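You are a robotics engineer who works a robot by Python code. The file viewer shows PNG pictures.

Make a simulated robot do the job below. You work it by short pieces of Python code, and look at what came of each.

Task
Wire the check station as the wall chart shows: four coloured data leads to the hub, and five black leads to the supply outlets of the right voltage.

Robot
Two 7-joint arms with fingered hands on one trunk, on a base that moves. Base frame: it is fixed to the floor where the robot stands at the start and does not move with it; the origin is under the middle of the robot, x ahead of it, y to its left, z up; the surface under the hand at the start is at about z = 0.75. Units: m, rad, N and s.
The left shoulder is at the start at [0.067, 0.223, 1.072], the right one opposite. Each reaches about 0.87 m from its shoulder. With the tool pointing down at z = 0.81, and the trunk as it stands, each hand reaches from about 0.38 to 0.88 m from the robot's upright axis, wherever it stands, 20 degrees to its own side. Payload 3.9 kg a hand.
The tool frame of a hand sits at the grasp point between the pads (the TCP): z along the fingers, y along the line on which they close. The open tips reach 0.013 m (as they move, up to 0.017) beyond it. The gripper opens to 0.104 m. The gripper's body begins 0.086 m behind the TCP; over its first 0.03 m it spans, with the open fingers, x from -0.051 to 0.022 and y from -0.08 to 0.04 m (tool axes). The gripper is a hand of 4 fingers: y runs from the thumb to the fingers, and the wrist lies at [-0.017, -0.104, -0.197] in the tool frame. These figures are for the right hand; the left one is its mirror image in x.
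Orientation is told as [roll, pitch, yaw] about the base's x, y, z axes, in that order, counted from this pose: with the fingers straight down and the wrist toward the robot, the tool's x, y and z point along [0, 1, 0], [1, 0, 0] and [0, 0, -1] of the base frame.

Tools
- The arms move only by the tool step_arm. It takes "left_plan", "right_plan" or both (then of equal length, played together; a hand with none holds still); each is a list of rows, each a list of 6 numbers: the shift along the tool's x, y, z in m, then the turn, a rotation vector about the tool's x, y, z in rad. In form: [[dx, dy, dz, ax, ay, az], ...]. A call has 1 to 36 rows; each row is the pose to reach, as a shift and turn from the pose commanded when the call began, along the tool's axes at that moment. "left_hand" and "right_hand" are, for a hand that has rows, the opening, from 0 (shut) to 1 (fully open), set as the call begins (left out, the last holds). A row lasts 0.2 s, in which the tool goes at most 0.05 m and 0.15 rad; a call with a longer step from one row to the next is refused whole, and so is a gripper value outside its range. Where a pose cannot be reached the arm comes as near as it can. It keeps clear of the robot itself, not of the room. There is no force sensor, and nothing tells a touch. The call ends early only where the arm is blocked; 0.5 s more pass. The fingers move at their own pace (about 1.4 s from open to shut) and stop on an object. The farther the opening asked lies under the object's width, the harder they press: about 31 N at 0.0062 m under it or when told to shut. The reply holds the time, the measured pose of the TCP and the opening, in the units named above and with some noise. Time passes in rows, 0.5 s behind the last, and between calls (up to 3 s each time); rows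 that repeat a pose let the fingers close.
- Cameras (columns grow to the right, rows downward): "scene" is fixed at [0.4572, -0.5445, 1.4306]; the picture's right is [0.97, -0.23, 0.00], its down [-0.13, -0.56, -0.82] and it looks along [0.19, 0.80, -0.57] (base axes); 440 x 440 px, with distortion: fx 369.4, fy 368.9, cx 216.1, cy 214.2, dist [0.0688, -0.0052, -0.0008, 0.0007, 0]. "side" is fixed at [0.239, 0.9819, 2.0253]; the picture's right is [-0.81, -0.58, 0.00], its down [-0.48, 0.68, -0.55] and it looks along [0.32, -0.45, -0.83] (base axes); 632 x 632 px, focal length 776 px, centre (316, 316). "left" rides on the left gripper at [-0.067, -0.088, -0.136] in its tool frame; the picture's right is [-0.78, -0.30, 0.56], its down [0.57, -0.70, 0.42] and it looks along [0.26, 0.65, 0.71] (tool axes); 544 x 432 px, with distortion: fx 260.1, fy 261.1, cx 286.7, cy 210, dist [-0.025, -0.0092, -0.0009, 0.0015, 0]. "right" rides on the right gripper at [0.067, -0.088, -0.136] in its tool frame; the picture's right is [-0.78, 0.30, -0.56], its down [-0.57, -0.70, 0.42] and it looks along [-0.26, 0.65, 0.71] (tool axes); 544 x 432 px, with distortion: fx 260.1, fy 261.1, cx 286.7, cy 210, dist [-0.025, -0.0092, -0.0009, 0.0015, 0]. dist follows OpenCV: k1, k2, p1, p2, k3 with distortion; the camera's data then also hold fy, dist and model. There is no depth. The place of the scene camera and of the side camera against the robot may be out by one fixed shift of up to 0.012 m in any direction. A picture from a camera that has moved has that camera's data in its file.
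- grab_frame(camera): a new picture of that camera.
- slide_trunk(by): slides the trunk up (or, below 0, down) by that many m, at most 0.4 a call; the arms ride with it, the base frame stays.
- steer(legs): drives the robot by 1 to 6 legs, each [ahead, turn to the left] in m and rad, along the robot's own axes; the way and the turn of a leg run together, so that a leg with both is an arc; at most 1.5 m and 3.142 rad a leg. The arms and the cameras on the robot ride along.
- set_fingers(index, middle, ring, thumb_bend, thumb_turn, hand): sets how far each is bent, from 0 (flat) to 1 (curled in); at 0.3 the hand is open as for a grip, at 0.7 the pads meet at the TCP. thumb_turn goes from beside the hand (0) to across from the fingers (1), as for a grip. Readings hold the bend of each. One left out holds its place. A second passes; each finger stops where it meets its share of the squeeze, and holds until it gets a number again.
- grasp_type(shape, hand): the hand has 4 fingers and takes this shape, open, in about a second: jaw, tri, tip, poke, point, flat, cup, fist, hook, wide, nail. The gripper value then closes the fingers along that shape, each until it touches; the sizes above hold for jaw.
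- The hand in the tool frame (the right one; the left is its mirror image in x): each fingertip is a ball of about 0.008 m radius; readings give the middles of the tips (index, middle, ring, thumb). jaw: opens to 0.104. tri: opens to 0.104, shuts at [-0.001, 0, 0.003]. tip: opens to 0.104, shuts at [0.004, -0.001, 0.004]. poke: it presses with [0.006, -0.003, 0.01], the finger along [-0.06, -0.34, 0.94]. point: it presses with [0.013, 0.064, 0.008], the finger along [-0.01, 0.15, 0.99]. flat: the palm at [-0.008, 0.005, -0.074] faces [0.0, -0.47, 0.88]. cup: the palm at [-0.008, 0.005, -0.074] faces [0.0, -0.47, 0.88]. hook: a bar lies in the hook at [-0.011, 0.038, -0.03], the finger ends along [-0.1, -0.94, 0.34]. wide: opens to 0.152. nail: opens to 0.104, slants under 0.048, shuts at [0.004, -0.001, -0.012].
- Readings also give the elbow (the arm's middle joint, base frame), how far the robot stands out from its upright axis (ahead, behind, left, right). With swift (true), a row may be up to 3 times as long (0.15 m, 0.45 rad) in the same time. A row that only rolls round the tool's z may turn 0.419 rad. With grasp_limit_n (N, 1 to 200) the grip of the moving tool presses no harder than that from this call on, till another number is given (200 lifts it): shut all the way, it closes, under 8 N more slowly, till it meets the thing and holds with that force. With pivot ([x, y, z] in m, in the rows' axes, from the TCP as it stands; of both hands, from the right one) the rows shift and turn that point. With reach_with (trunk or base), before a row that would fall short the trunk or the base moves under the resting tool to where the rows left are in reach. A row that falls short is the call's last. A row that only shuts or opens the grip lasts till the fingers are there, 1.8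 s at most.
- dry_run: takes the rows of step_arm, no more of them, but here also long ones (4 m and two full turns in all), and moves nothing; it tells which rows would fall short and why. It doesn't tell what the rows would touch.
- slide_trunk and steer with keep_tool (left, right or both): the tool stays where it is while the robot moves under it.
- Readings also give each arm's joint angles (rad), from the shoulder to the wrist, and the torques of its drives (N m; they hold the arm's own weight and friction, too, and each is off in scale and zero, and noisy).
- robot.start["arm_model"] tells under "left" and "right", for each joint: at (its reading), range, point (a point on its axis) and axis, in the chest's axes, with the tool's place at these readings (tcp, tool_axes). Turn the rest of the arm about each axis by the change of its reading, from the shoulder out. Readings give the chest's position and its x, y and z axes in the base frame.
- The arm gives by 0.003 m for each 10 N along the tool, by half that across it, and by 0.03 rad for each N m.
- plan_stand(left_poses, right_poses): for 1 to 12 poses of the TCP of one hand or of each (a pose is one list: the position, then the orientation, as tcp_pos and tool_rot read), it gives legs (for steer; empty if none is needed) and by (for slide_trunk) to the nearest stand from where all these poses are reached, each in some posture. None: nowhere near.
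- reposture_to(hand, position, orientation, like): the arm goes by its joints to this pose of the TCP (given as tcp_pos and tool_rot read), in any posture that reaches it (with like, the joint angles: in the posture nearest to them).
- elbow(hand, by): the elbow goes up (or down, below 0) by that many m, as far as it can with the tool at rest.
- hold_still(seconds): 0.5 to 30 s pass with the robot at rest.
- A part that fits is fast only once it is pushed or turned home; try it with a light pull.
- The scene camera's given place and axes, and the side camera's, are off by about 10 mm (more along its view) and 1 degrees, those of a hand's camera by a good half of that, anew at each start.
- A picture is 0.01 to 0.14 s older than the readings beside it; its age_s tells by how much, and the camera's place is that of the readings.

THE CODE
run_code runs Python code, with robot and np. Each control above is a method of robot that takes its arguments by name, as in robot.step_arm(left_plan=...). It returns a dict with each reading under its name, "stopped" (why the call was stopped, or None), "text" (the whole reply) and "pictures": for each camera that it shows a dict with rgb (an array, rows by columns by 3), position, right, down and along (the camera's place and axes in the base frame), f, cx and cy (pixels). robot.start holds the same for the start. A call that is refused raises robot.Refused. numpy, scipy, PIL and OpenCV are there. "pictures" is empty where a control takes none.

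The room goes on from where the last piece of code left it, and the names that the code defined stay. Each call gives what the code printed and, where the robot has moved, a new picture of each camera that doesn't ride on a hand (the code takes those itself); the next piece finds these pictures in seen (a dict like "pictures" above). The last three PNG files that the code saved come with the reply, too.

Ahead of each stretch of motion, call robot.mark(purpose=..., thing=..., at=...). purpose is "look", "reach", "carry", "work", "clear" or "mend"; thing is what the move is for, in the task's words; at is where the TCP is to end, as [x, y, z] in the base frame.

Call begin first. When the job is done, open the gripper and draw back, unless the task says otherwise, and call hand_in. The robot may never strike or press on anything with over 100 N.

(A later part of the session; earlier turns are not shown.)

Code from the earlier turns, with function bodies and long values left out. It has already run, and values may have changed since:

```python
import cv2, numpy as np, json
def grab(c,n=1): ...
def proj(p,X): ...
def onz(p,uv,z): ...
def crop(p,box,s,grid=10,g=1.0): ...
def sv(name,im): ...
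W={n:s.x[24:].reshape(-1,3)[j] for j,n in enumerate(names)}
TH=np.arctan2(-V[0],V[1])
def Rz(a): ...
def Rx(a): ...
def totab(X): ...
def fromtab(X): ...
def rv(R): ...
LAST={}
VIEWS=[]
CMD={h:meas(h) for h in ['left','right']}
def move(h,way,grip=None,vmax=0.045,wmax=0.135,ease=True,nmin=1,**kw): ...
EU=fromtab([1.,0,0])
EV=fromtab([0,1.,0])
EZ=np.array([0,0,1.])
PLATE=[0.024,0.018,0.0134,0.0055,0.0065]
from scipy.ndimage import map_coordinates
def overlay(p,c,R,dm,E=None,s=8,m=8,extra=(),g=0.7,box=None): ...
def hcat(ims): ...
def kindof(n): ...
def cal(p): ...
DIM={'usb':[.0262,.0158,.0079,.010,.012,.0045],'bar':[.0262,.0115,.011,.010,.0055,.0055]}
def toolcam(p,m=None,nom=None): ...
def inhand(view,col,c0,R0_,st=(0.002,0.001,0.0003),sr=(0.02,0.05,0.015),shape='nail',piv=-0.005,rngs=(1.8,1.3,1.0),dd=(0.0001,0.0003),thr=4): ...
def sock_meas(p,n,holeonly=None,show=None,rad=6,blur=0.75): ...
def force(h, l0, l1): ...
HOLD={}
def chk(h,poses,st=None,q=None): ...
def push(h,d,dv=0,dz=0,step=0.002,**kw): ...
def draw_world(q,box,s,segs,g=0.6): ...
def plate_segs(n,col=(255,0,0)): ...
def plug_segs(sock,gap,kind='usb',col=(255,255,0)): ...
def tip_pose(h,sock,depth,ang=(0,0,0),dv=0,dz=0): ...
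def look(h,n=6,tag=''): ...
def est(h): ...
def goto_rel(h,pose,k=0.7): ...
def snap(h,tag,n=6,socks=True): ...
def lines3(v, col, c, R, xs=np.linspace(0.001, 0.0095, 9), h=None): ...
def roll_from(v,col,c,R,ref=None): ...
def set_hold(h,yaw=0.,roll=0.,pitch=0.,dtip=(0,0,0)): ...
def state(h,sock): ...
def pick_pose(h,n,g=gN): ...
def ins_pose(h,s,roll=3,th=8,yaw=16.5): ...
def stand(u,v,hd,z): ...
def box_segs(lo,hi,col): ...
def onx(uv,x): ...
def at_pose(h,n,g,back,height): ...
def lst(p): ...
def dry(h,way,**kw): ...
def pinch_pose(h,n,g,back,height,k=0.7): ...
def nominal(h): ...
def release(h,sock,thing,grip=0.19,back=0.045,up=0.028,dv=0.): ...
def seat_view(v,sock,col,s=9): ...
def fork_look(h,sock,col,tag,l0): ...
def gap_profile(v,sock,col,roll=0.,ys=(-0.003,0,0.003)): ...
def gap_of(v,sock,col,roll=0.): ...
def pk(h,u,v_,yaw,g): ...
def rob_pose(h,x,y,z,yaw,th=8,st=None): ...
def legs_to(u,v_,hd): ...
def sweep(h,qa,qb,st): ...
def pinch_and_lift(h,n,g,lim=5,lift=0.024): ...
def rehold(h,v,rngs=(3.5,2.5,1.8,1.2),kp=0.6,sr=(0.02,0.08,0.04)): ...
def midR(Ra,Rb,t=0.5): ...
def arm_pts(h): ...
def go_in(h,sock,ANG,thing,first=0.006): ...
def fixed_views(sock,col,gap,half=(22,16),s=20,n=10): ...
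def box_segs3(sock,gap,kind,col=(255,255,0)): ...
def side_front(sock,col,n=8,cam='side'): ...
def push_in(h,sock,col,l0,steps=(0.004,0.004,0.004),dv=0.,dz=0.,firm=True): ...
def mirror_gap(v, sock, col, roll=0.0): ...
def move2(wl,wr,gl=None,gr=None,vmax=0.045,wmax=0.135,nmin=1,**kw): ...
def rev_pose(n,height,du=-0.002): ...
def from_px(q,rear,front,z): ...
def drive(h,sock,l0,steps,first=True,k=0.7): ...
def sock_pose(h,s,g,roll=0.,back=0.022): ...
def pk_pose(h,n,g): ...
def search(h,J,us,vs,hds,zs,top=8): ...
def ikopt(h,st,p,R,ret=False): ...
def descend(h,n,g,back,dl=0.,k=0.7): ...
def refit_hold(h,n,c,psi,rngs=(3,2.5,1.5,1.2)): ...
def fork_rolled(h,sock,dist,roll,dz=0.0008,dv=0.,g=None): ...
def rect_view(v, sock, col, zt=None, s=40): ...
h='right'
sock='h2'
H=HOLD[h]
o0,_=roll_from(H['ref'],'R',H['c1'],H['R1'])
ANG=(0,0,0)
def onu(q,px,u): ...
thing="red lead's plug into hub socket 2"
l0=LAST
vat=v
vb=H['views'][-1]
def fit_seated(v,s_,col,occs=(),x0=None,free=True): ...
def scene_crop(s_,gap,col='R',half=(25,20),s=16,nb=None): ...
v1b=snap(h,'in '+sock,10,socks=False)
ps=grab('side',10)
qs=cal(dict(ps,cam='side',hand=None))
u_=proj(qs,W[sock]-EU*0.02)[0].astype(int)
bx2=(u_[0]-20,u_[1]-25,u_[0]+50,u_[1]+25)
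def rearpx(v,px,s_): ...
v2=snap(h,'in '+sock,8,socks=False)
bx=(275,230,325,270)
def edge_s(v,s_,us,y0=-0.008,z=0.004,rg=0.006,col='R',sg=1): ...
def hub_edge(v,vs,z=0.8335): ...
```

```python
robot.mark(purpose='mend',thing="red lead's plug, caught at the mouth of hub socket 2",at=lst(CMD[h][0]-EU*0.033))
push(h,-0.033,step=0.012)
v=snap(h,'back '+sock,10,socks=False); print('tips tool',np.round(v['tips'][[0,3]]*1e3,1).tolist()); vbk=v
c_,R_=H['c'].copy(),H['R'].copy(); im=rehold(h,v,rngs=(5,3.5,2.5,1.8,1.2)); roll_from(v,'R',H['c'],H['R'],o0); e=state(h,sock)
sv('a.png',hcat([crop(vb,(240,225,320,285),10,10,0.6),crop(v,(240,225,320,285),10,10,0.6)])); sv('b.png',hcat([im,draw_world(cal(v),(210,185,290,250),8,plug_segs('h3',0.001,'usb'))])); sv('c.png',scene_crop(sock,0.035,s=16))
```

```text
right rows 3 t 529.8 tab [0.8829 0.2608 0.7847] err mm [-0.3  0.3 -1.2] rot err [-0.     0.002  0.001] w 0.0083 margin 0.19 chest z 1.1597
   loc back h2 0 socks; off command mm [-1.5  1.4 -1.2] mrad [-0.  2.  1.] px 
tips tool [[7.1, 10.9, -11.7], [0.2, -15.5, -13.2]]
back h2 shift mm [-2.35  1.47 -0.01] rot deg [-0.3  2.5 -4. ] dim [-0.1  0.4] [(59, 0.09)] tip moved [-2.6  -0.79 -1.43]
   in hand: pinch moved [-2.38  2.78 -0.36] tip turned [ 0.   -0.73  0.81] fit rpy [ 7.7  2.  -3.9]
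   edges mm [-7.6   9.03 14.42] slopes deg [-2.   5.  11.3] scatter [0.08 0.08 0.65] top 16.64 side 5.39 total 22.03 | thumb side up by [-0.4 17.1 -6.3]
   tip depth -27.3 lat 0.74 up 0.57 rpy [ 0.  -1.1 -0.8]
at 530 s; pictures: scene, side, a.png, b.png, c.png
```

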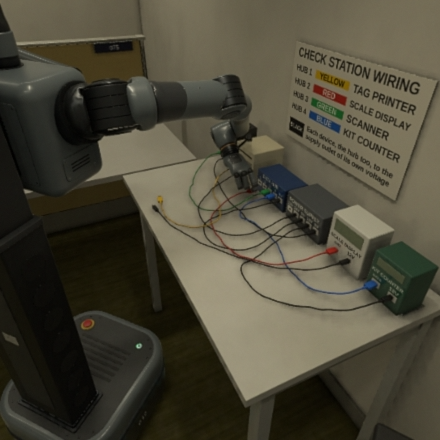

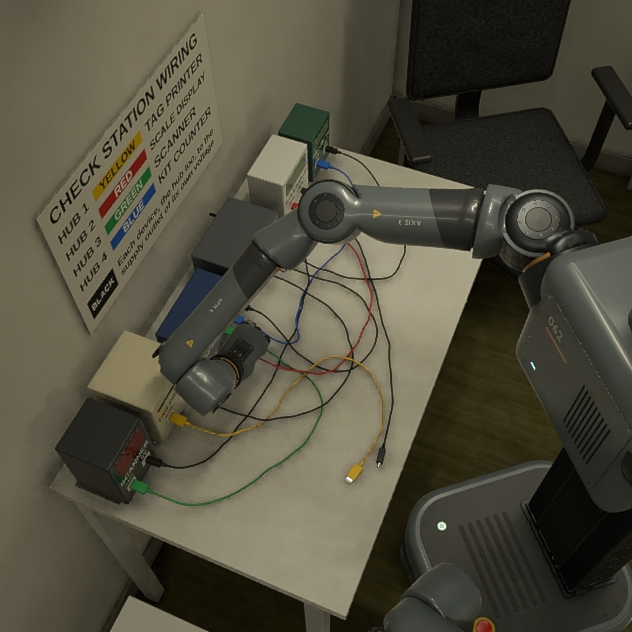

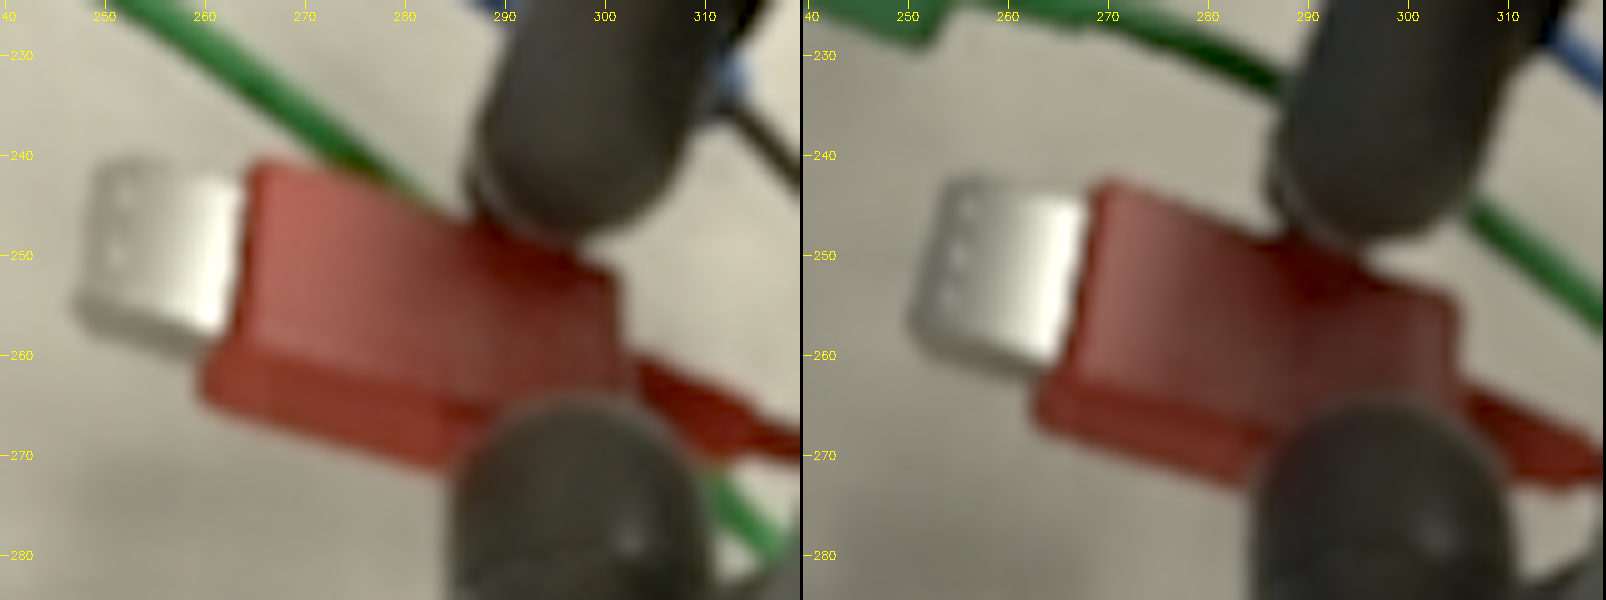

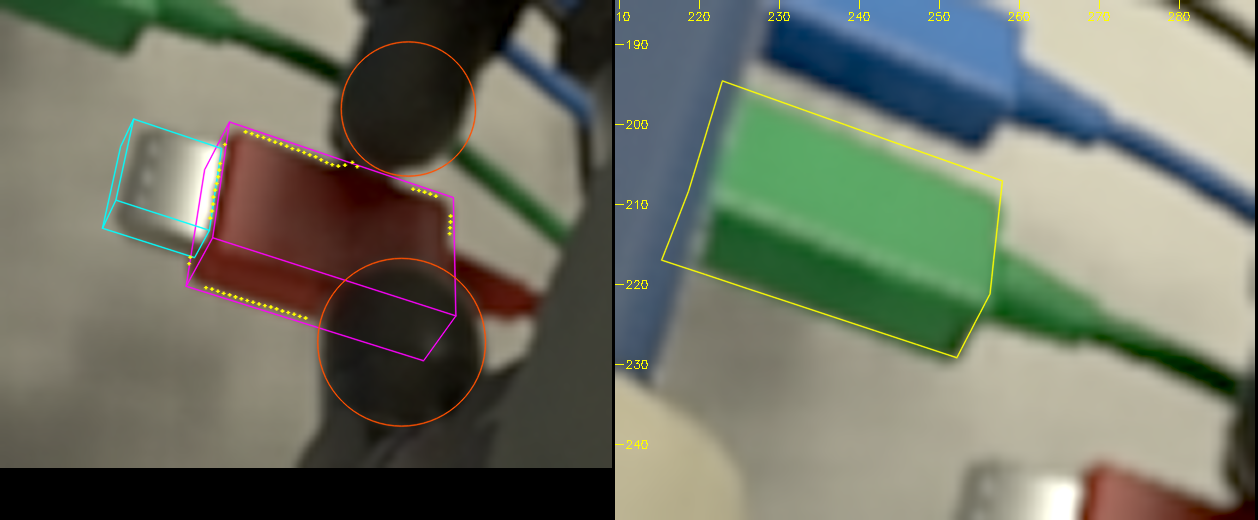

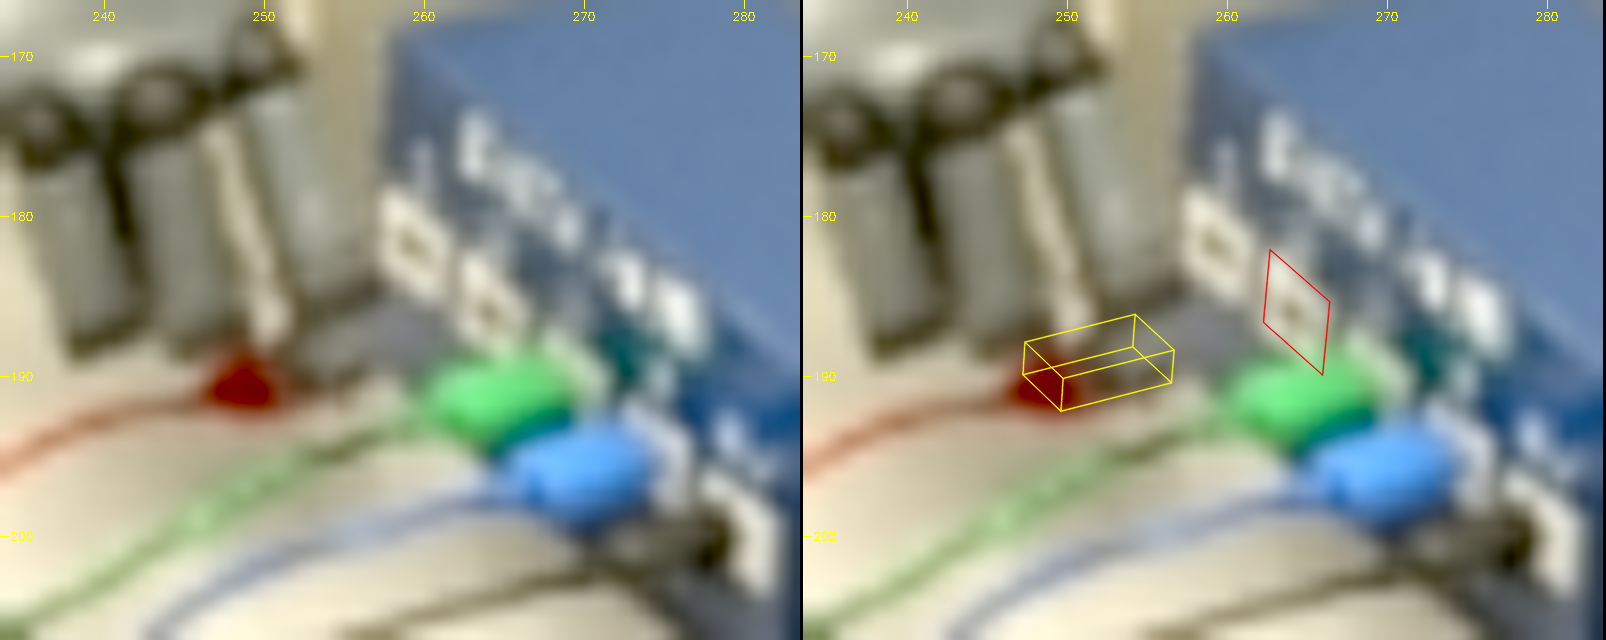

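```python
vl=look('left',10,'left sees'); ql=cal(vl); print(np.round(totab(ql['position']),3),proj(ql,W[sock]-EU*0.05))
sv('a.png',cv2.resize(vl['rgb'],None,fx=2,fy=2,interpolation=cv2.INTER_CUBIC))
pn=grab('scene',40); qn=cal(dict(pn,cam='scene',hand=None)); F=pn['flt']
np.set_printoptions(linewidth=200)
red=F[...,0]-F[...,1]; grn=F[...,1]-F[...,0]; Lm=F.mean(2)
print('red'); print(np.round(red[185:197,238:257]).astype(int)); print('lum'); print(np.round(Lm[185:197,238:262]).astype(int))
sv('b.png',crop(qn,(235,178,275,202),30,5,0.6))
```

```text
[0.467 0.71  1.012] [[172.73473801 -58.75636841]]
red
[[ 0  0  0  1  1  1  1  0  0  0  2  3  4  3  3  2  1  1  1]
 [ 1  0  1  1  2  2  1  1  0  1  2  3  4  4  3  2  1  1  1]
 [ 2  1  1  2  2  2  2  1  2  2  3  5  5  4  3  2  1  1  0]
 [ 3  2  2  2  3  3  2  2  4  6  9  9  8  6  3  2  1  0  0]
 [ 3  3  3  3  3  3  3  4  8 13 17 17 13  8  4  2  1  1  1]
 [ 4  5  5  5  5  5  5  7 13 20 25 25 19 12  7  4  3  3  2]
 [ 7  8  9  9  9  8  8 11 16 23 27 27 23 16 10  7  6  5  4]
 [12 13 14 14 13 11 11 12 16 20 23 23 21 17 12  9  7  6  3]
 [18 17 15 14 12 10  9 10 11 13 14 15 14 12  9  6  5  2 -1]
 [18 15 11 10  8  7  6  6  6  7  7  7  6  4  2  1  0 -1 -3]
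 [12  9  7  6  5  5  4  4  4  3  2  0 -2 -4 -5 -4 -3 -2 -1]
 [ 7  6  5  4  4  4  4  3  1 -1 -4 -7 -9 -9 -8 -5 -2  0  1]]
lum
[[41 40 37 31 26 26 35 41 40 36 36 47 59 46 29 30 29 26 24 26 38 47 62 59]
 [39 38 34 27 24 28 37 39 36 32 28 38 66 59 30 24 26 27 30 36 41 41 42 43]
 [33 30 24 21 24 32 35 34 29 25 21 31 60 52 29 27 32 38 40 41 41 41 39 38]
 [29 22 25 29 39 47 37 27 25 25 23 26 41 32 27 34 38 42 41 40 40 40 39 38]
 [42 38 49 55 60 60 47 35 35 32 25 21 25 24 27 33 39 40 34 37 37 36 36 37]
 [64 65 67 66 64 63 61 58 47 29 20 17 23 25 22 24 31 27 30 44 44 35 35 45]
 [69 68 66 63 59 56 53 46 33 18 16 15 16 25 24 25 31 35 49 59 61 43 41 54]
 [67 60 53 48 44 42 39 35 33 32 27 24 24 30 37 44 51 49 57 62 62 54 48 49]
 [52 44 43 48 52 54 55 54 53 53 48 44 45 47 53 58 62 60 57 54 52 47 48 44]
 [56 61 62 62 62 60 59 57 56 56 55 53 54 53 50 52 53 44 37 40 49 50 55 56]
 [73 70 67 65 63 60 59 57 56 55 53 52 52 53 46 38 34 35 47 61 68 69 71 72]
 [74 71 68 66 64 61 59 57 54 52 51 51 51 51 46 46 50 55 58 64 71 72 74 75]]
at 530 s; pictures: a.png, b.png
```

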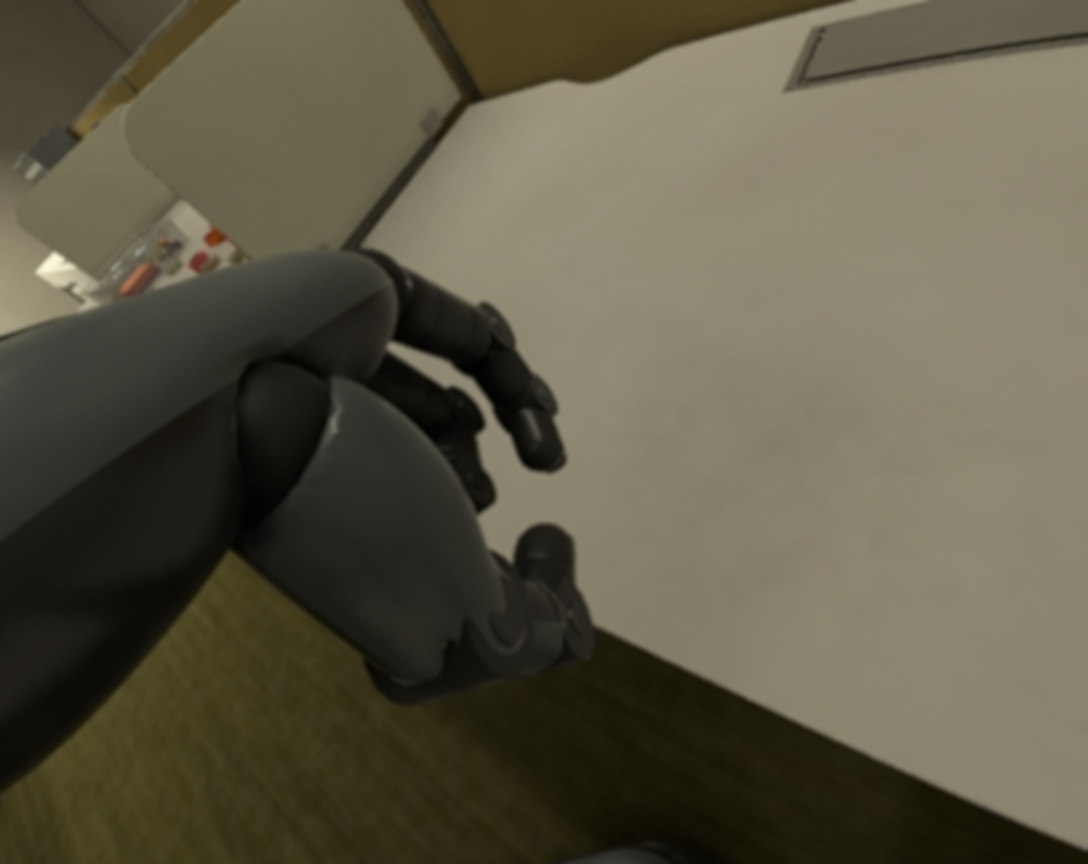

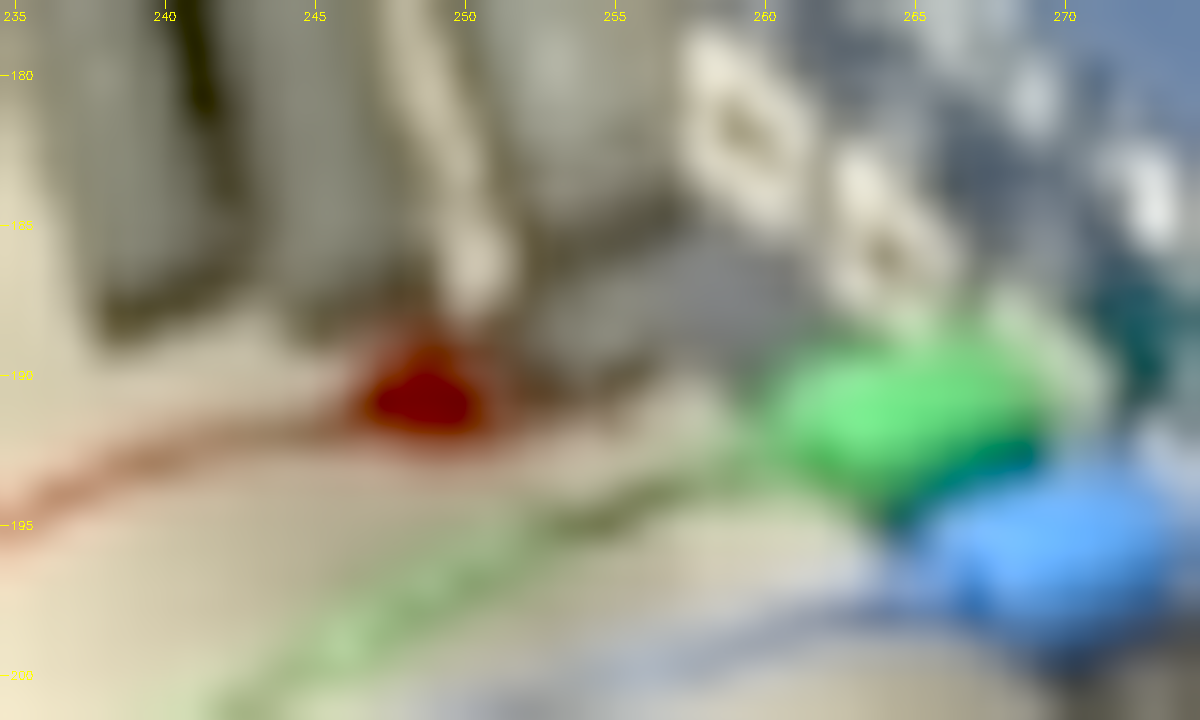

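```python
def ridge(img,x,y0,rg=1.8):
    ys=y0+np.arange(-rg,rg,0.02); p=map_coordinates(img,[ys,np.full_like(ys,x)],order=3); pm=(map_coordinates(img,[ys-1.6,np.full_like(ys,x)],order=3)+map_coordinates(img,[ys+1.6,np.full_like(ys,x)],order=3))/2
    i=np.argmin(p-pm); return ys[i],(pm-p)[i]
def boot_off(qn,img,c,R,xs):
    out=[]
    for x in xs:
        X=c+R[:,0]*x; uv=proj(qn,X)[0]; y,s_=ridge(img,uv[0],uv[1]); mmpx=np.linalg.norm(X-qn['position'])/369; out.append((round(x*1e3),round(-(y-uv[1])*mmpx*1e3,1),round(s_)))
    return out
xs=-np.array([0.019,0.021,0.023,0.025,0.028,0.032])
tp,tR=est(h); c=tp+tR@H['c']; R=tR@H['R']
print('red  ',boot_off(qn,Lm,c,R,xs))
for s_ in ('h3','h4','hP','p2'):
    print(s_,boot_off(qn,Lm,W[s_]-EU*0.0143,Rz(TH),xs))
dsc=c-qn['position']; dsc/=np.linalg.norm(dsc); dh=c-cal(vbk)['position']; dh/=np.linalg.norm(dh); print('scene ray',np.round(totab(dsc),2),'hand ray',np.round(totab(dh),2))
J=np.array([(proj(qn,c+E_*0.001)-proj(qn,c))[0] for E_ in (EU,EV,EZ)]); print(J)
for s_ in ('h1','h2'): m=sock_meas(qn,s_,rad=2); print(s_,None if m is None else (np.round(m[1],2),round(m[2],2),round(m[3],2)))
# the hand-camera view of the boots
print([ (s_,np.round(totab(onz(cal(vbk),np.array(px,float),W[s_][2])[0]-W[s_])*1e3,1)) for s_,px in (('h3',(270,225.3)),('h4',(271,200.7)))])
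```

```text
red   [(-19, np.float64(-3.6), 22), (-21, np.float64(-3.8), 22), (-23, np.float64(-3.7), 23), (-25, np.float64(-3.5), 23), (-28, np.float64(-3.0), 20), (-32, np.float64(-2.4), 18)]
h3 [(-19, np.float64(-2.0), 12), (-21, np.float64(-2.5), 10), (-23, np.float64(-2.5), 13), (-25, np.float64(-2.1), 17), (-28, np.float64(-1.5), 19), (-32, np.float64(-1.4), 22)]
h4 [(-19, np.float64(-3.4), 11), (-21, np.float64(-3.0), 10), (-23, np.float64(-2.4), 12), (-25, np.float64(-1.8), 15), (-28, np.float64(-1.1), 20), (-32, np.float64(-0.4), 19)]
hP [(-19, np.float64(-2.1), 16), (-21, np.float64(-2.1), 19), (-23, np.float64(-1.9), 23), (-25, np.float64(-1.7), 27), (-28, np.float64(-1.3), 28), (-32, np.float64(-0.8), 28)]
p2 [(-19, np.float64(-2.9), 31), (-21, np.float64(-2.9), 38), (-23, np.float64(-2.9), 45), (-25, np.float64(-2.6), 47), (-28, np.float64(-2.2), 43), (-32, np.float64(-2.6), 44)]
scene ray [ 0.45  0.73 -0.52] hand ray [-0.33 -0.66 -0.67]
[[ 0.25959633 -0.06584186]
 [-0.14890518 -0.1401784 ]
 [ 0.01792159 -0.25546461]]
h1 (array([-0.3 , -0.03]), np.float64(0.02), np.float64(0.64))
h2 (array([-0.27,  0.06]), np.float64(0.05), np.float64(0.62))
[('h3', array([-39.3,   2.5,   0. ])), ('h4', array([-39.2,   3. ,   0. ]))]
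at 530 s; pictures: none, as the robot has not moved
```

```python
C=toolcam(vbk)['position']; dl=H['c']-C; dl/=np.linalg.norm(dl)
cS=H['c']+dl*0.0031; cS-=H['R'][:,0]*0   # along the ray
R_un=H['R']@Rx(np.radians(-8))
xs2=np.linspace(0.005,0.0115,10)
for vv,cc in ((H['ref'],H['cT']),([x for x in VIEWS if x['tag']=='lift Rl'][-1],H['cT']+H['RT']@[0.0005,0,-0.001]),(vb,H['cT']+H['RT']@[0.0002,0,-0.0015]),(vbk,cS)):
    o,d=lines3(vv,'R',cc,H['RT'],xs=xs2); y=o[:,0]+o[:,1]*0.003; print(vv['tag'],np.round(y*1e3,2),'top %.2f side %.2f total %.2f'%((y[1]-y[0])*1e3,(y[2]-y[1])*1e3,(y[2]-y[0])*1e3),np.round(np.degrees(o[:,1]),1),np.round(o[:,2]*1e3,2))
for rl in (0,3,6,9):
    c3,R3,_=inhand(vbk,'R',cS,R_un@Rx(np.radians(rl)),st=(0.002,0.0005,0.0005),sr=(0.002,0.05,0.05),dd=(0.0005,0.0005),piv=-0.009,rngs=(2.5,1.8,1.2))
print(np.round((vbk['tips'][[0,3]]-cS)@R_un*1e3,1), np.round((H['RT'].T@(cS-H['cT']))*1e3,1))
ims=[]
for vv in (H['ref'],[x for x in VIEWS if x['tag']=='lift Rl'][-1],vb,vbk):
    ims.append(crop(vv,(243,232,293,277),16,10,0.8))
sv('a.png',np.vstack([hcat(ims[:2]),hcat(ims[2:])]))
```

```text
pinch Rl [-7.59  8.91 13.06] top 16.50 side 4.15 total 20.66 [-0.2 -2.3 -0.3] [0.03 0.09 0.03]
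lift Rl [-7.22  7.96 12.84] top 15.18 side 4.88 total 20.06 [-0.8 -2.5 -1.1] [0.03 0.1  0.05]
before h2 [-9.28  7.47 13.09] top 16.75 side 5.63 total 22.37 [36.6  0.6 -0.1] [1.25 0.03 0.02]
back h2 [-7.79  7.53 12.74] top 15.32 side 5.21 total 20.53 [-3.3  2.8 -1.2] [0.03 0.07 0.03]
back h2 shift mm [ 0.3  -0.02  0.02] rot deg [-0.   3.4 -2.1] dim [ 0.2 -0.1] [(58, 0.07)] tip moved [ 0.04 -1.2  -1.88]
back h2 shift mm [ 0.25 -0.02  0.06] rot deg [-0.   3.6 -2.6] dim [0.2 0.2] [(58, 0.08)] tip moved [-0.04 -1.46 -1.97]
back h2 shift mm [ 0.21 -0.01  0.07] rot deg [-0.   4.2 -3.6] dim [0.2 0.6] [(59, 0.09)] tip moved [-0.16 -2.03 -2.32]
back h2 shift mm [ 0.17 -0.02  0.07] rot deg [-0.   5.2 -5.1] dim [0.1 1.2] [(60, 0.08)] tip moved [-0.37 -2.91 -2.88]
[[ -4.1 -12.7  10.6]
 [ -6.   14.3   6.9]] [-3.4  0.8 -2.5]
at 530 s; pictures: a.png
```

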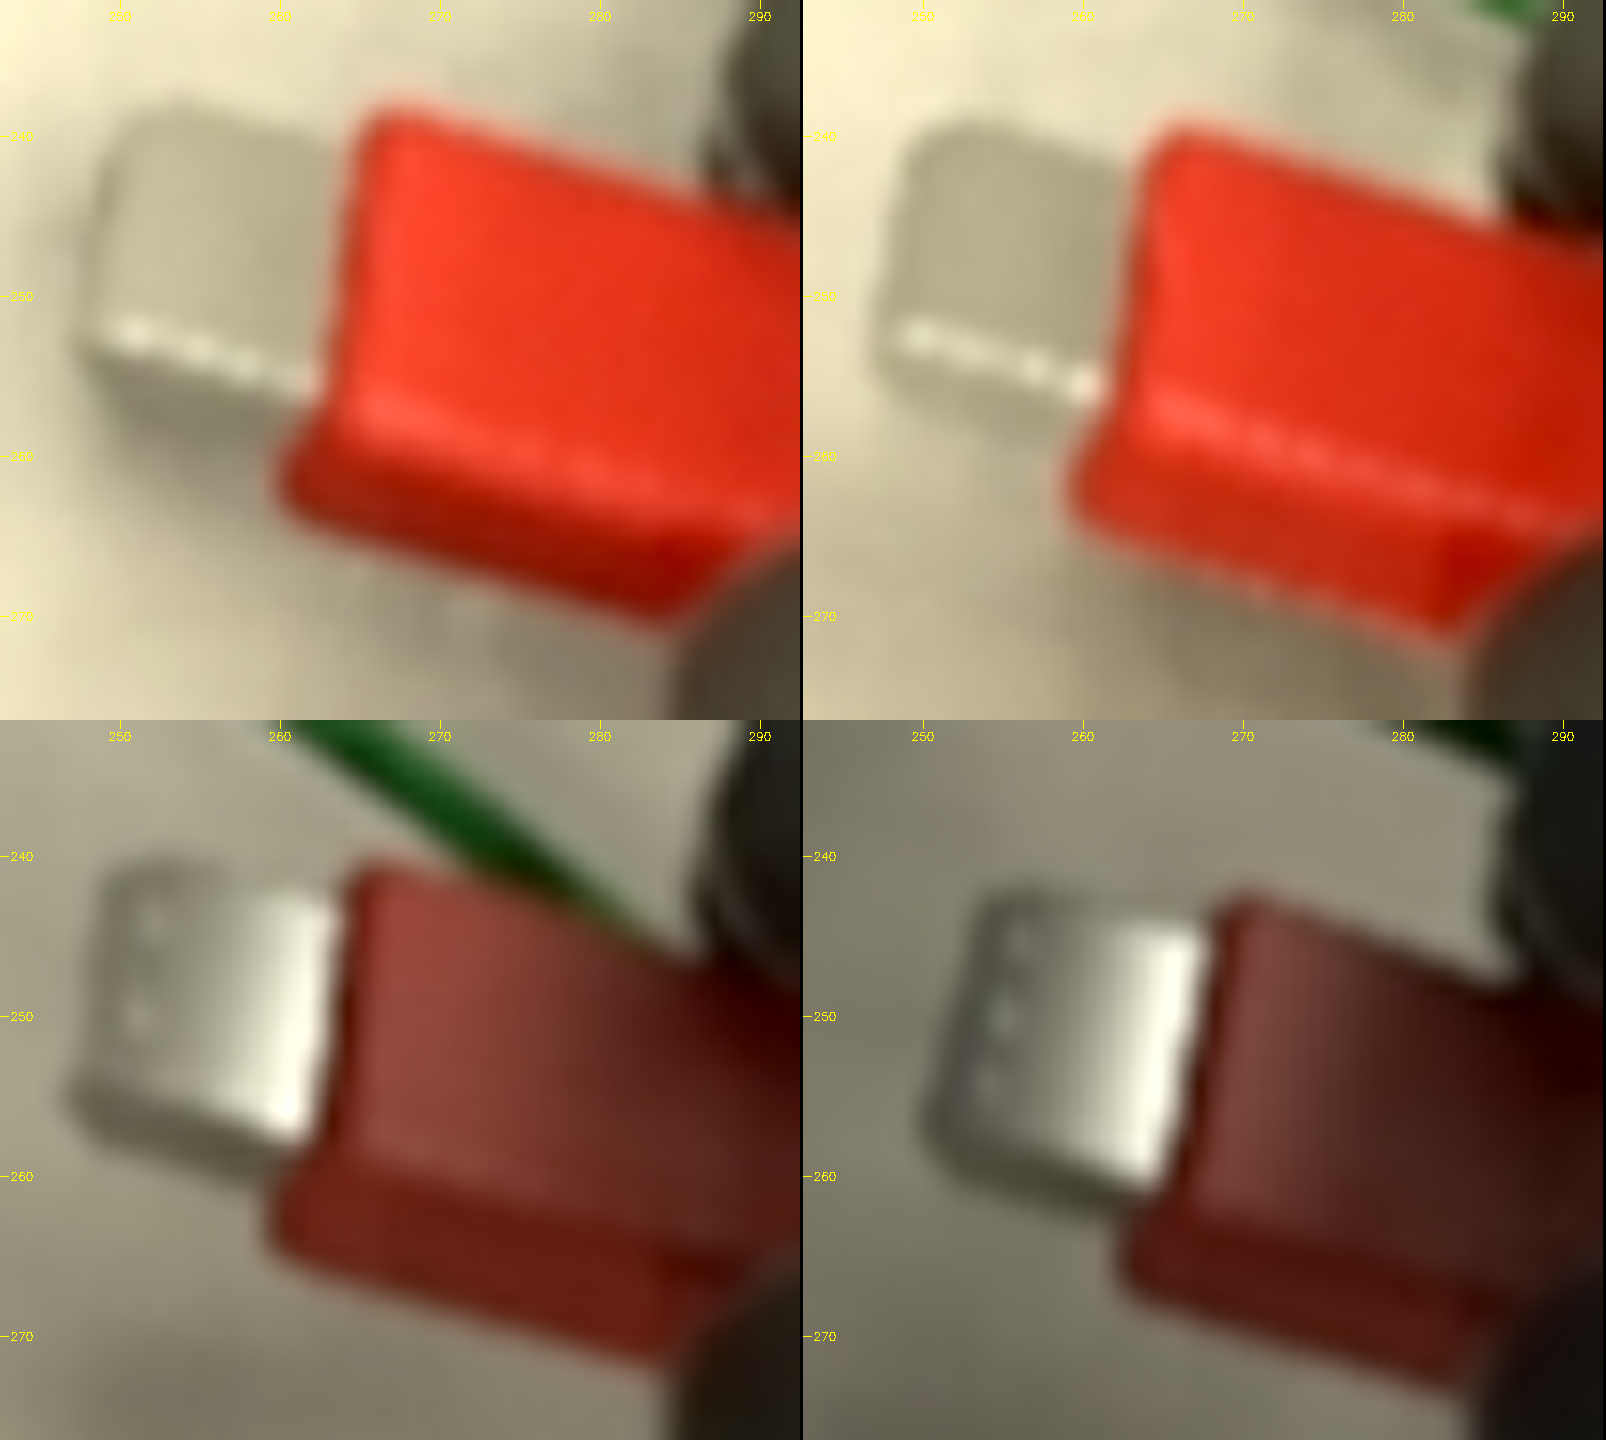

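```python
def shift_hold(h,v,dp,dt,roll):
    H=HOLD[h]; dm=DIM[kindof(H['n'])]; L=dm[0]/2+dm[3]; C=toolcam(v)['position']; P=[]
    for x,d in ((-0.009,dp),(L,dt)):
        a=H['c']+H['R'][:,0]*x; dl=(a-C)/np.linalg.norm(a-C); P.append(a+dl*d)
    ex=(P[1]-P[0])/np.linalg.norm(P[1]-P[0]); ey=H['RT'][:,1]-ex*(ex@H['RT'][:,1]); ey/=np.linalg.norm(ey)
    H['R']=np.array([ex,ey,np.cross(ex,ey)]).T@Rx(np.radians(roll)); H['c']=P[0]+ex*0.009; H['roll']=roll
H['roll']=3; set_hold(h,roll=3,dtip=(-0.0024,0.002,0)); _=rehold(h,vbk); _=rehold(h,vbk); e=state(h,sock); hold_mid=(H['c'].copy(),H['R'].copy())
shift_hold(h,vbk,0.0033,0.0046,3); e=state(h,sock); print(np.round((vbk['tips'][[0,3]]-H['c'])@H['R']*1e3,1))
tp,tR=est(h); print('boot',boot_off(qn,Lm,tp+tR@H['c'],tR@H['R'],xs))
sv('a.png',overlay(toolcam(vbk),H['c'],H['R'],DIM['usb'],None,10,14,[]) if False else draw_world(cal(vbk),(240,225,320,285),12,[]))
Pn=goto_rel(h,tip_pose(h,sock,-0.004,ANG,dz=0.0003),0.7); print(np.round(totab(Pn[0]-CMD[h][0])*1e3,1),np.round(np.degrees(totab(rv(Pn[1]@CMD[h][1].T))),1), chk(h,[Pn]))
```

```text
back h2 shift mm [ 0.3   0.91 -0.12] rot deg [-0.   1.4 -3.2] dim [-0.1 -0.3] [(58, 0.07)] tip moved [ 0.17 -0.88 -0.92]
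   in hand: pinch moved [-2.25  2.79 -0.36] tip turned [ 0.   -0.69  0.77] fit rpy [ 3.  1. -3.]
back h2 shift mm [ 0.08 -0.1  -0.03] rot deg [-0.1  2.7 -1.9] dim [-0.  -0.2] [(58, 0.08)] tip moved [-0.12 -1.19 -1.54]
   in hand: pinch moved [-2.22  2.79 -0.36] tip turned [ 0.   -0.69  0.77] fit rpy [ 3.   0.8 -2.9]
   tip depth -27.1 lat 0.78 up 0.52 rpy [-5.  -1.  -0.8]
   tip depth -28.4 lat -2.37 up -2.68 rpy [-5.   0.8 -2.5]
[[ -4.2 -12.   11.5]
 [ -6.5  14.8   6.4]]
boot [(-19, np.float64(-1.0), 22), (-21, np.float64(-1.2), 22), (-23, np.float64(-1.2), 23), (-25, np.float64(-1.0), 22), (-28, np.float64(-0.7), 20), (-32, np.float64(-0.3), 18)]
[24.1  1.7  1.9] [ 5.  -0.9  2.5] [0.3]
at 530 s; pictures: a.png
```

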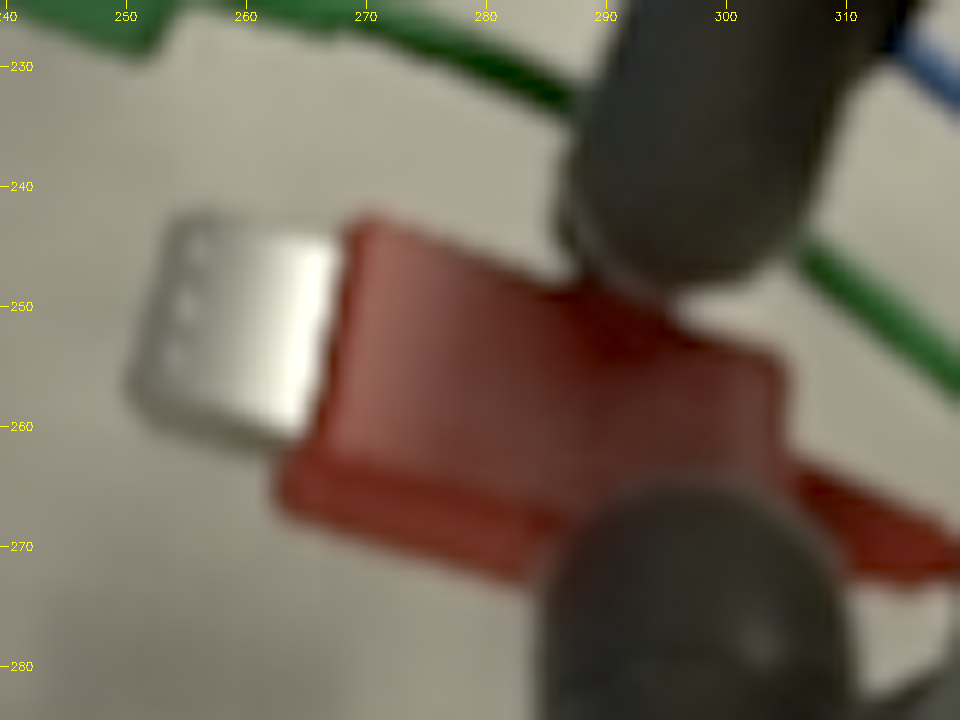

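```python
robot.mark(purpose='carry',thing="red lead's plug to hub socket 2",at=lst(Pn[0]))
move(h,[Pn],vmax=0.012,wmax=0.05)
v=snap(h,'at '+sock,10,socks=False); e=state(h,sock); l0=LAST; print(np.round(v['tips'][[0,3]]*1e3,1).tolist()); vat2=v
def scene_lum():
    pn=grab('scene',30); return cal(dict(pn,cam='scene',hand=None)),pn['flt'].mean(2)
qn,Lm=scene_lum(); tp,tR=est(h); print('boot',boot_off(qn,Lm,tp+tR@H['c'],tR@H['R'],xs))
print('red edge',edge_s(v,sock,[-0.020,-0.021,-0.022,-0.023,-0.024,-0.037,-0.038,-0.039],y0=-0.0075,rg=0.003))
print('green top edge',edge_s(v,'h3',[-0.019,-0.021,-0.023,-0.025],y0=-0.006,rg=0.003),edge_s(vbk,'h3',[-0.019,-0.021,-0.023,-0.025],y0=-0.006,rg=0.003),edge_s(vb,'h3',[-0.019,-0.021,-0.023,-0.025],y0=-0.006,rg=0.003))
sv('a.png',hcat([crop(vbk,(250,205,320,280),11,10,0.6),draw_world(cal(v),(250,205,320,280),11,plug_segs('h3',0.001,'usb')+plug_segs('h2',0.0141,'usb'))]))
```

```text
right rows 4 t 530.9 tab [0.9055 0.263  0.7868] err mm [-1.8  0.7 -1. ] rot err [-0.004 -0.002  0.001] w 0.0083 margin 0.27 chest z 1.1597
   loc at h2 0 socks; off command mm [-2.2  1.4 -0.6] mrad [-5. -1.  1.] px 
   tip depth -5.1 lat 0.47 up 0.59 rpy [-0.3 -0.2  0. ]
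[[7.1, 10.9, -11.7], [0.2, -15.5, -13.2]]
boot [(-19, np.float64(-1.3), 24), (-21, np.float64(-1.4), 26), (-23, np.float64(-1.3), 28), (-25, np.float64(-1.1), 29), (-28, np.float64(-1.0), 29), (-32, np.float64(-0.7), 34)]
red edge [(-20.0, np.float64(-7.65), 29), (-21.0, np.float64(-7.8), 29), (-22.0, np.float64(-7.6), 29), (-23.0, np.float64(-7.75), 30), (-24.0, np.float64(-7.55), 31), (-37.0, np.float64(-7.85), 40), (-38.0, np.float64(-7.95), 38), (-39.0, np.float64(-7.95), 37)]
green top edge [(-19.0, np.float64(-7.0), 12), (-21.0, np.float64(-6.75), 11), (-23.0, np.float64(-6.7), 17), (-25.0, np.float64(-6.45), 20)] [(-19.0, np.float64(-6.3), 10), (-21.0, np.float64(-6.35), 12), (-23.0, np.float64(-6.05), 11), (-25.0, np.float64(-6.0), 17)] [(-19.0, np.float64(-3.05), -1), (-21.0, np.float64(-6.85), 0), (-23.0, np.float64(-6.1), 1), (-25.0, np.float64(-6.1), 4)]
at 531 s; pictures: scene, side, a.png
```

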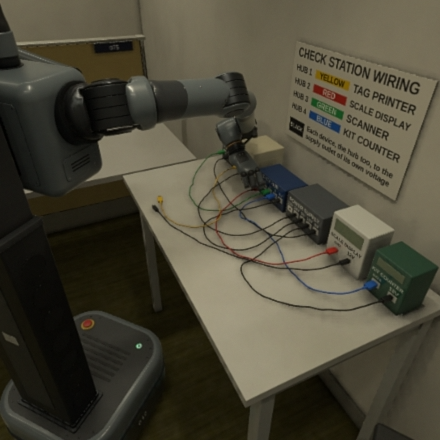

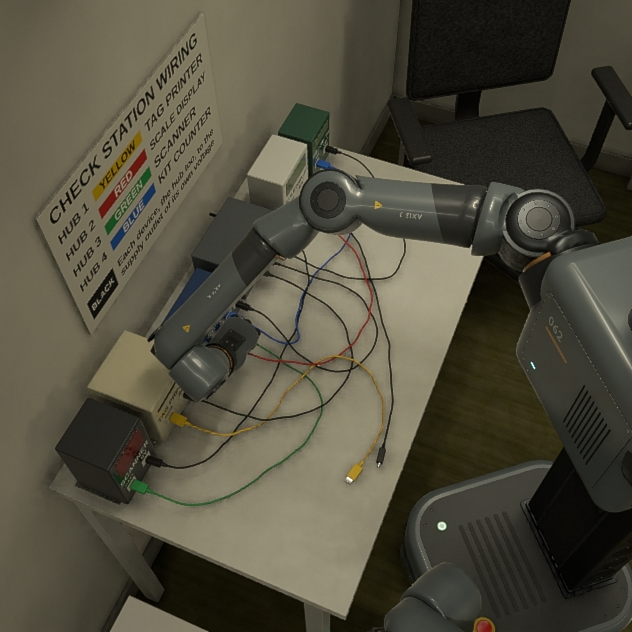

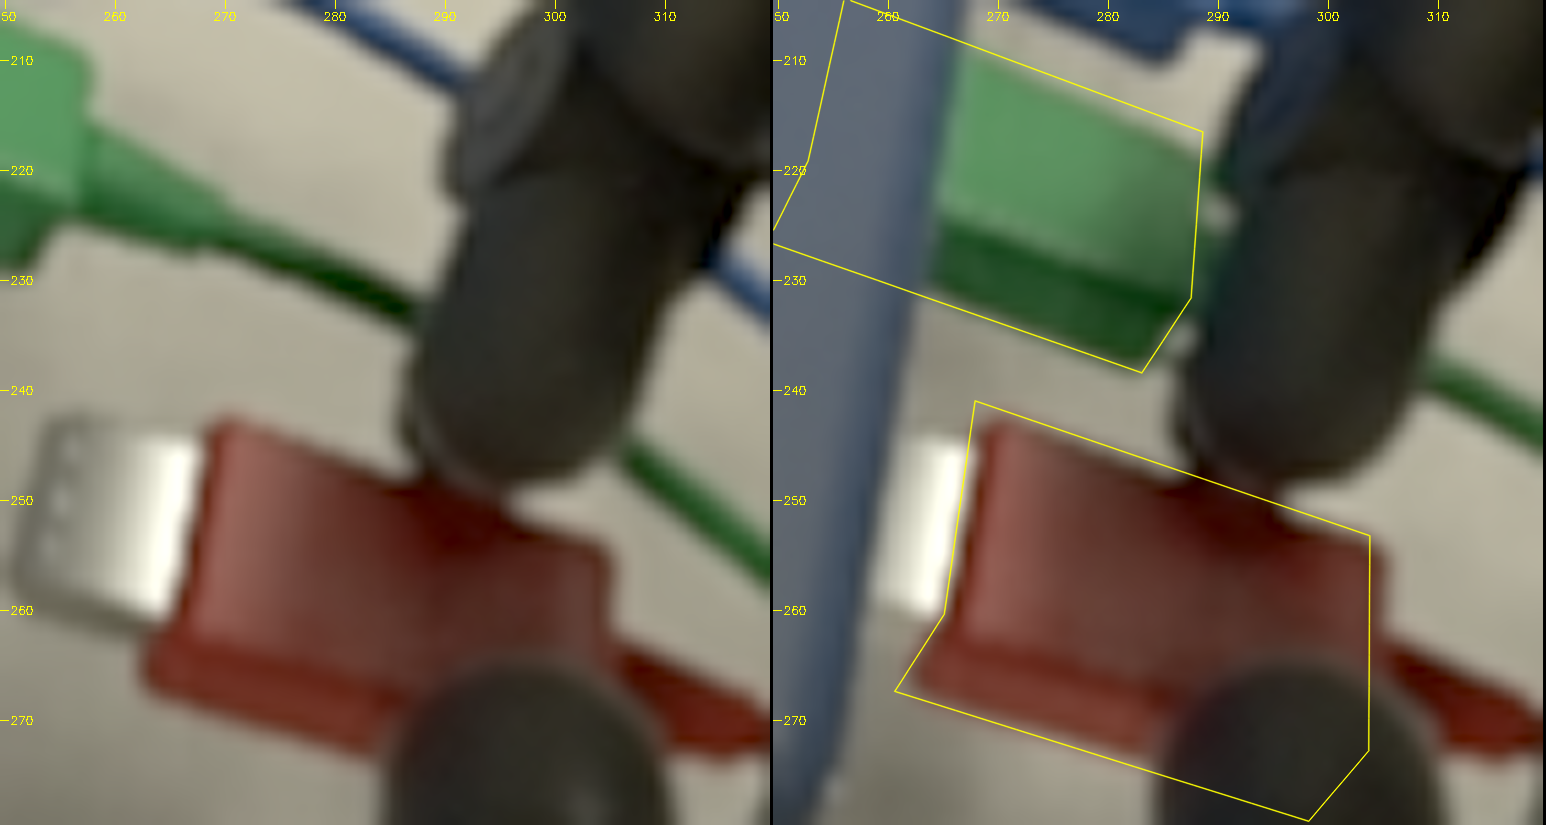

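```python
robot.mark(purpose='work',thing=thing,at=lst(CMD[h][0]+EU*0.018))
push(h,0.009,dv=-0.0002,dz=0,step=0.0023)
v1=snap(h,'in '+sock,8,socks=False); print('   F',force(h,l0,LAST),'tips tool',np.round(v1['tips'][[0,3]]*1e3,1).tolist()); e=state(h,sock)
sv('a.png',hcat([crop(vat2,(260,215,325,280),11,5,0.6),crop(v1,(260,215,325,280),11,5,0.6)]))
```

```text
right rows 4 t 532.2 tab [0.9132 0.2641 0.7873] err mm [-3.1  2.  -0.5] rot err [-0.004  0.     0.003] w 0.0083 margin 0.28 chest z 1.1594
   loc in h2 0 socks; off command mm [-3.8  1.5 -0.5] mrad [-5.  1.  3.] px 
   F [-6.1  0.1  0.5] tips tool [[7.1, 10.9, -11.7], [-0.7, -15.8, -13.6]]
   tip depth 2.3 lat 0.40 up 0.61 rpy [-0.3 -0.   0.1]
at 533 s; pictures: scene, side, a.png
```

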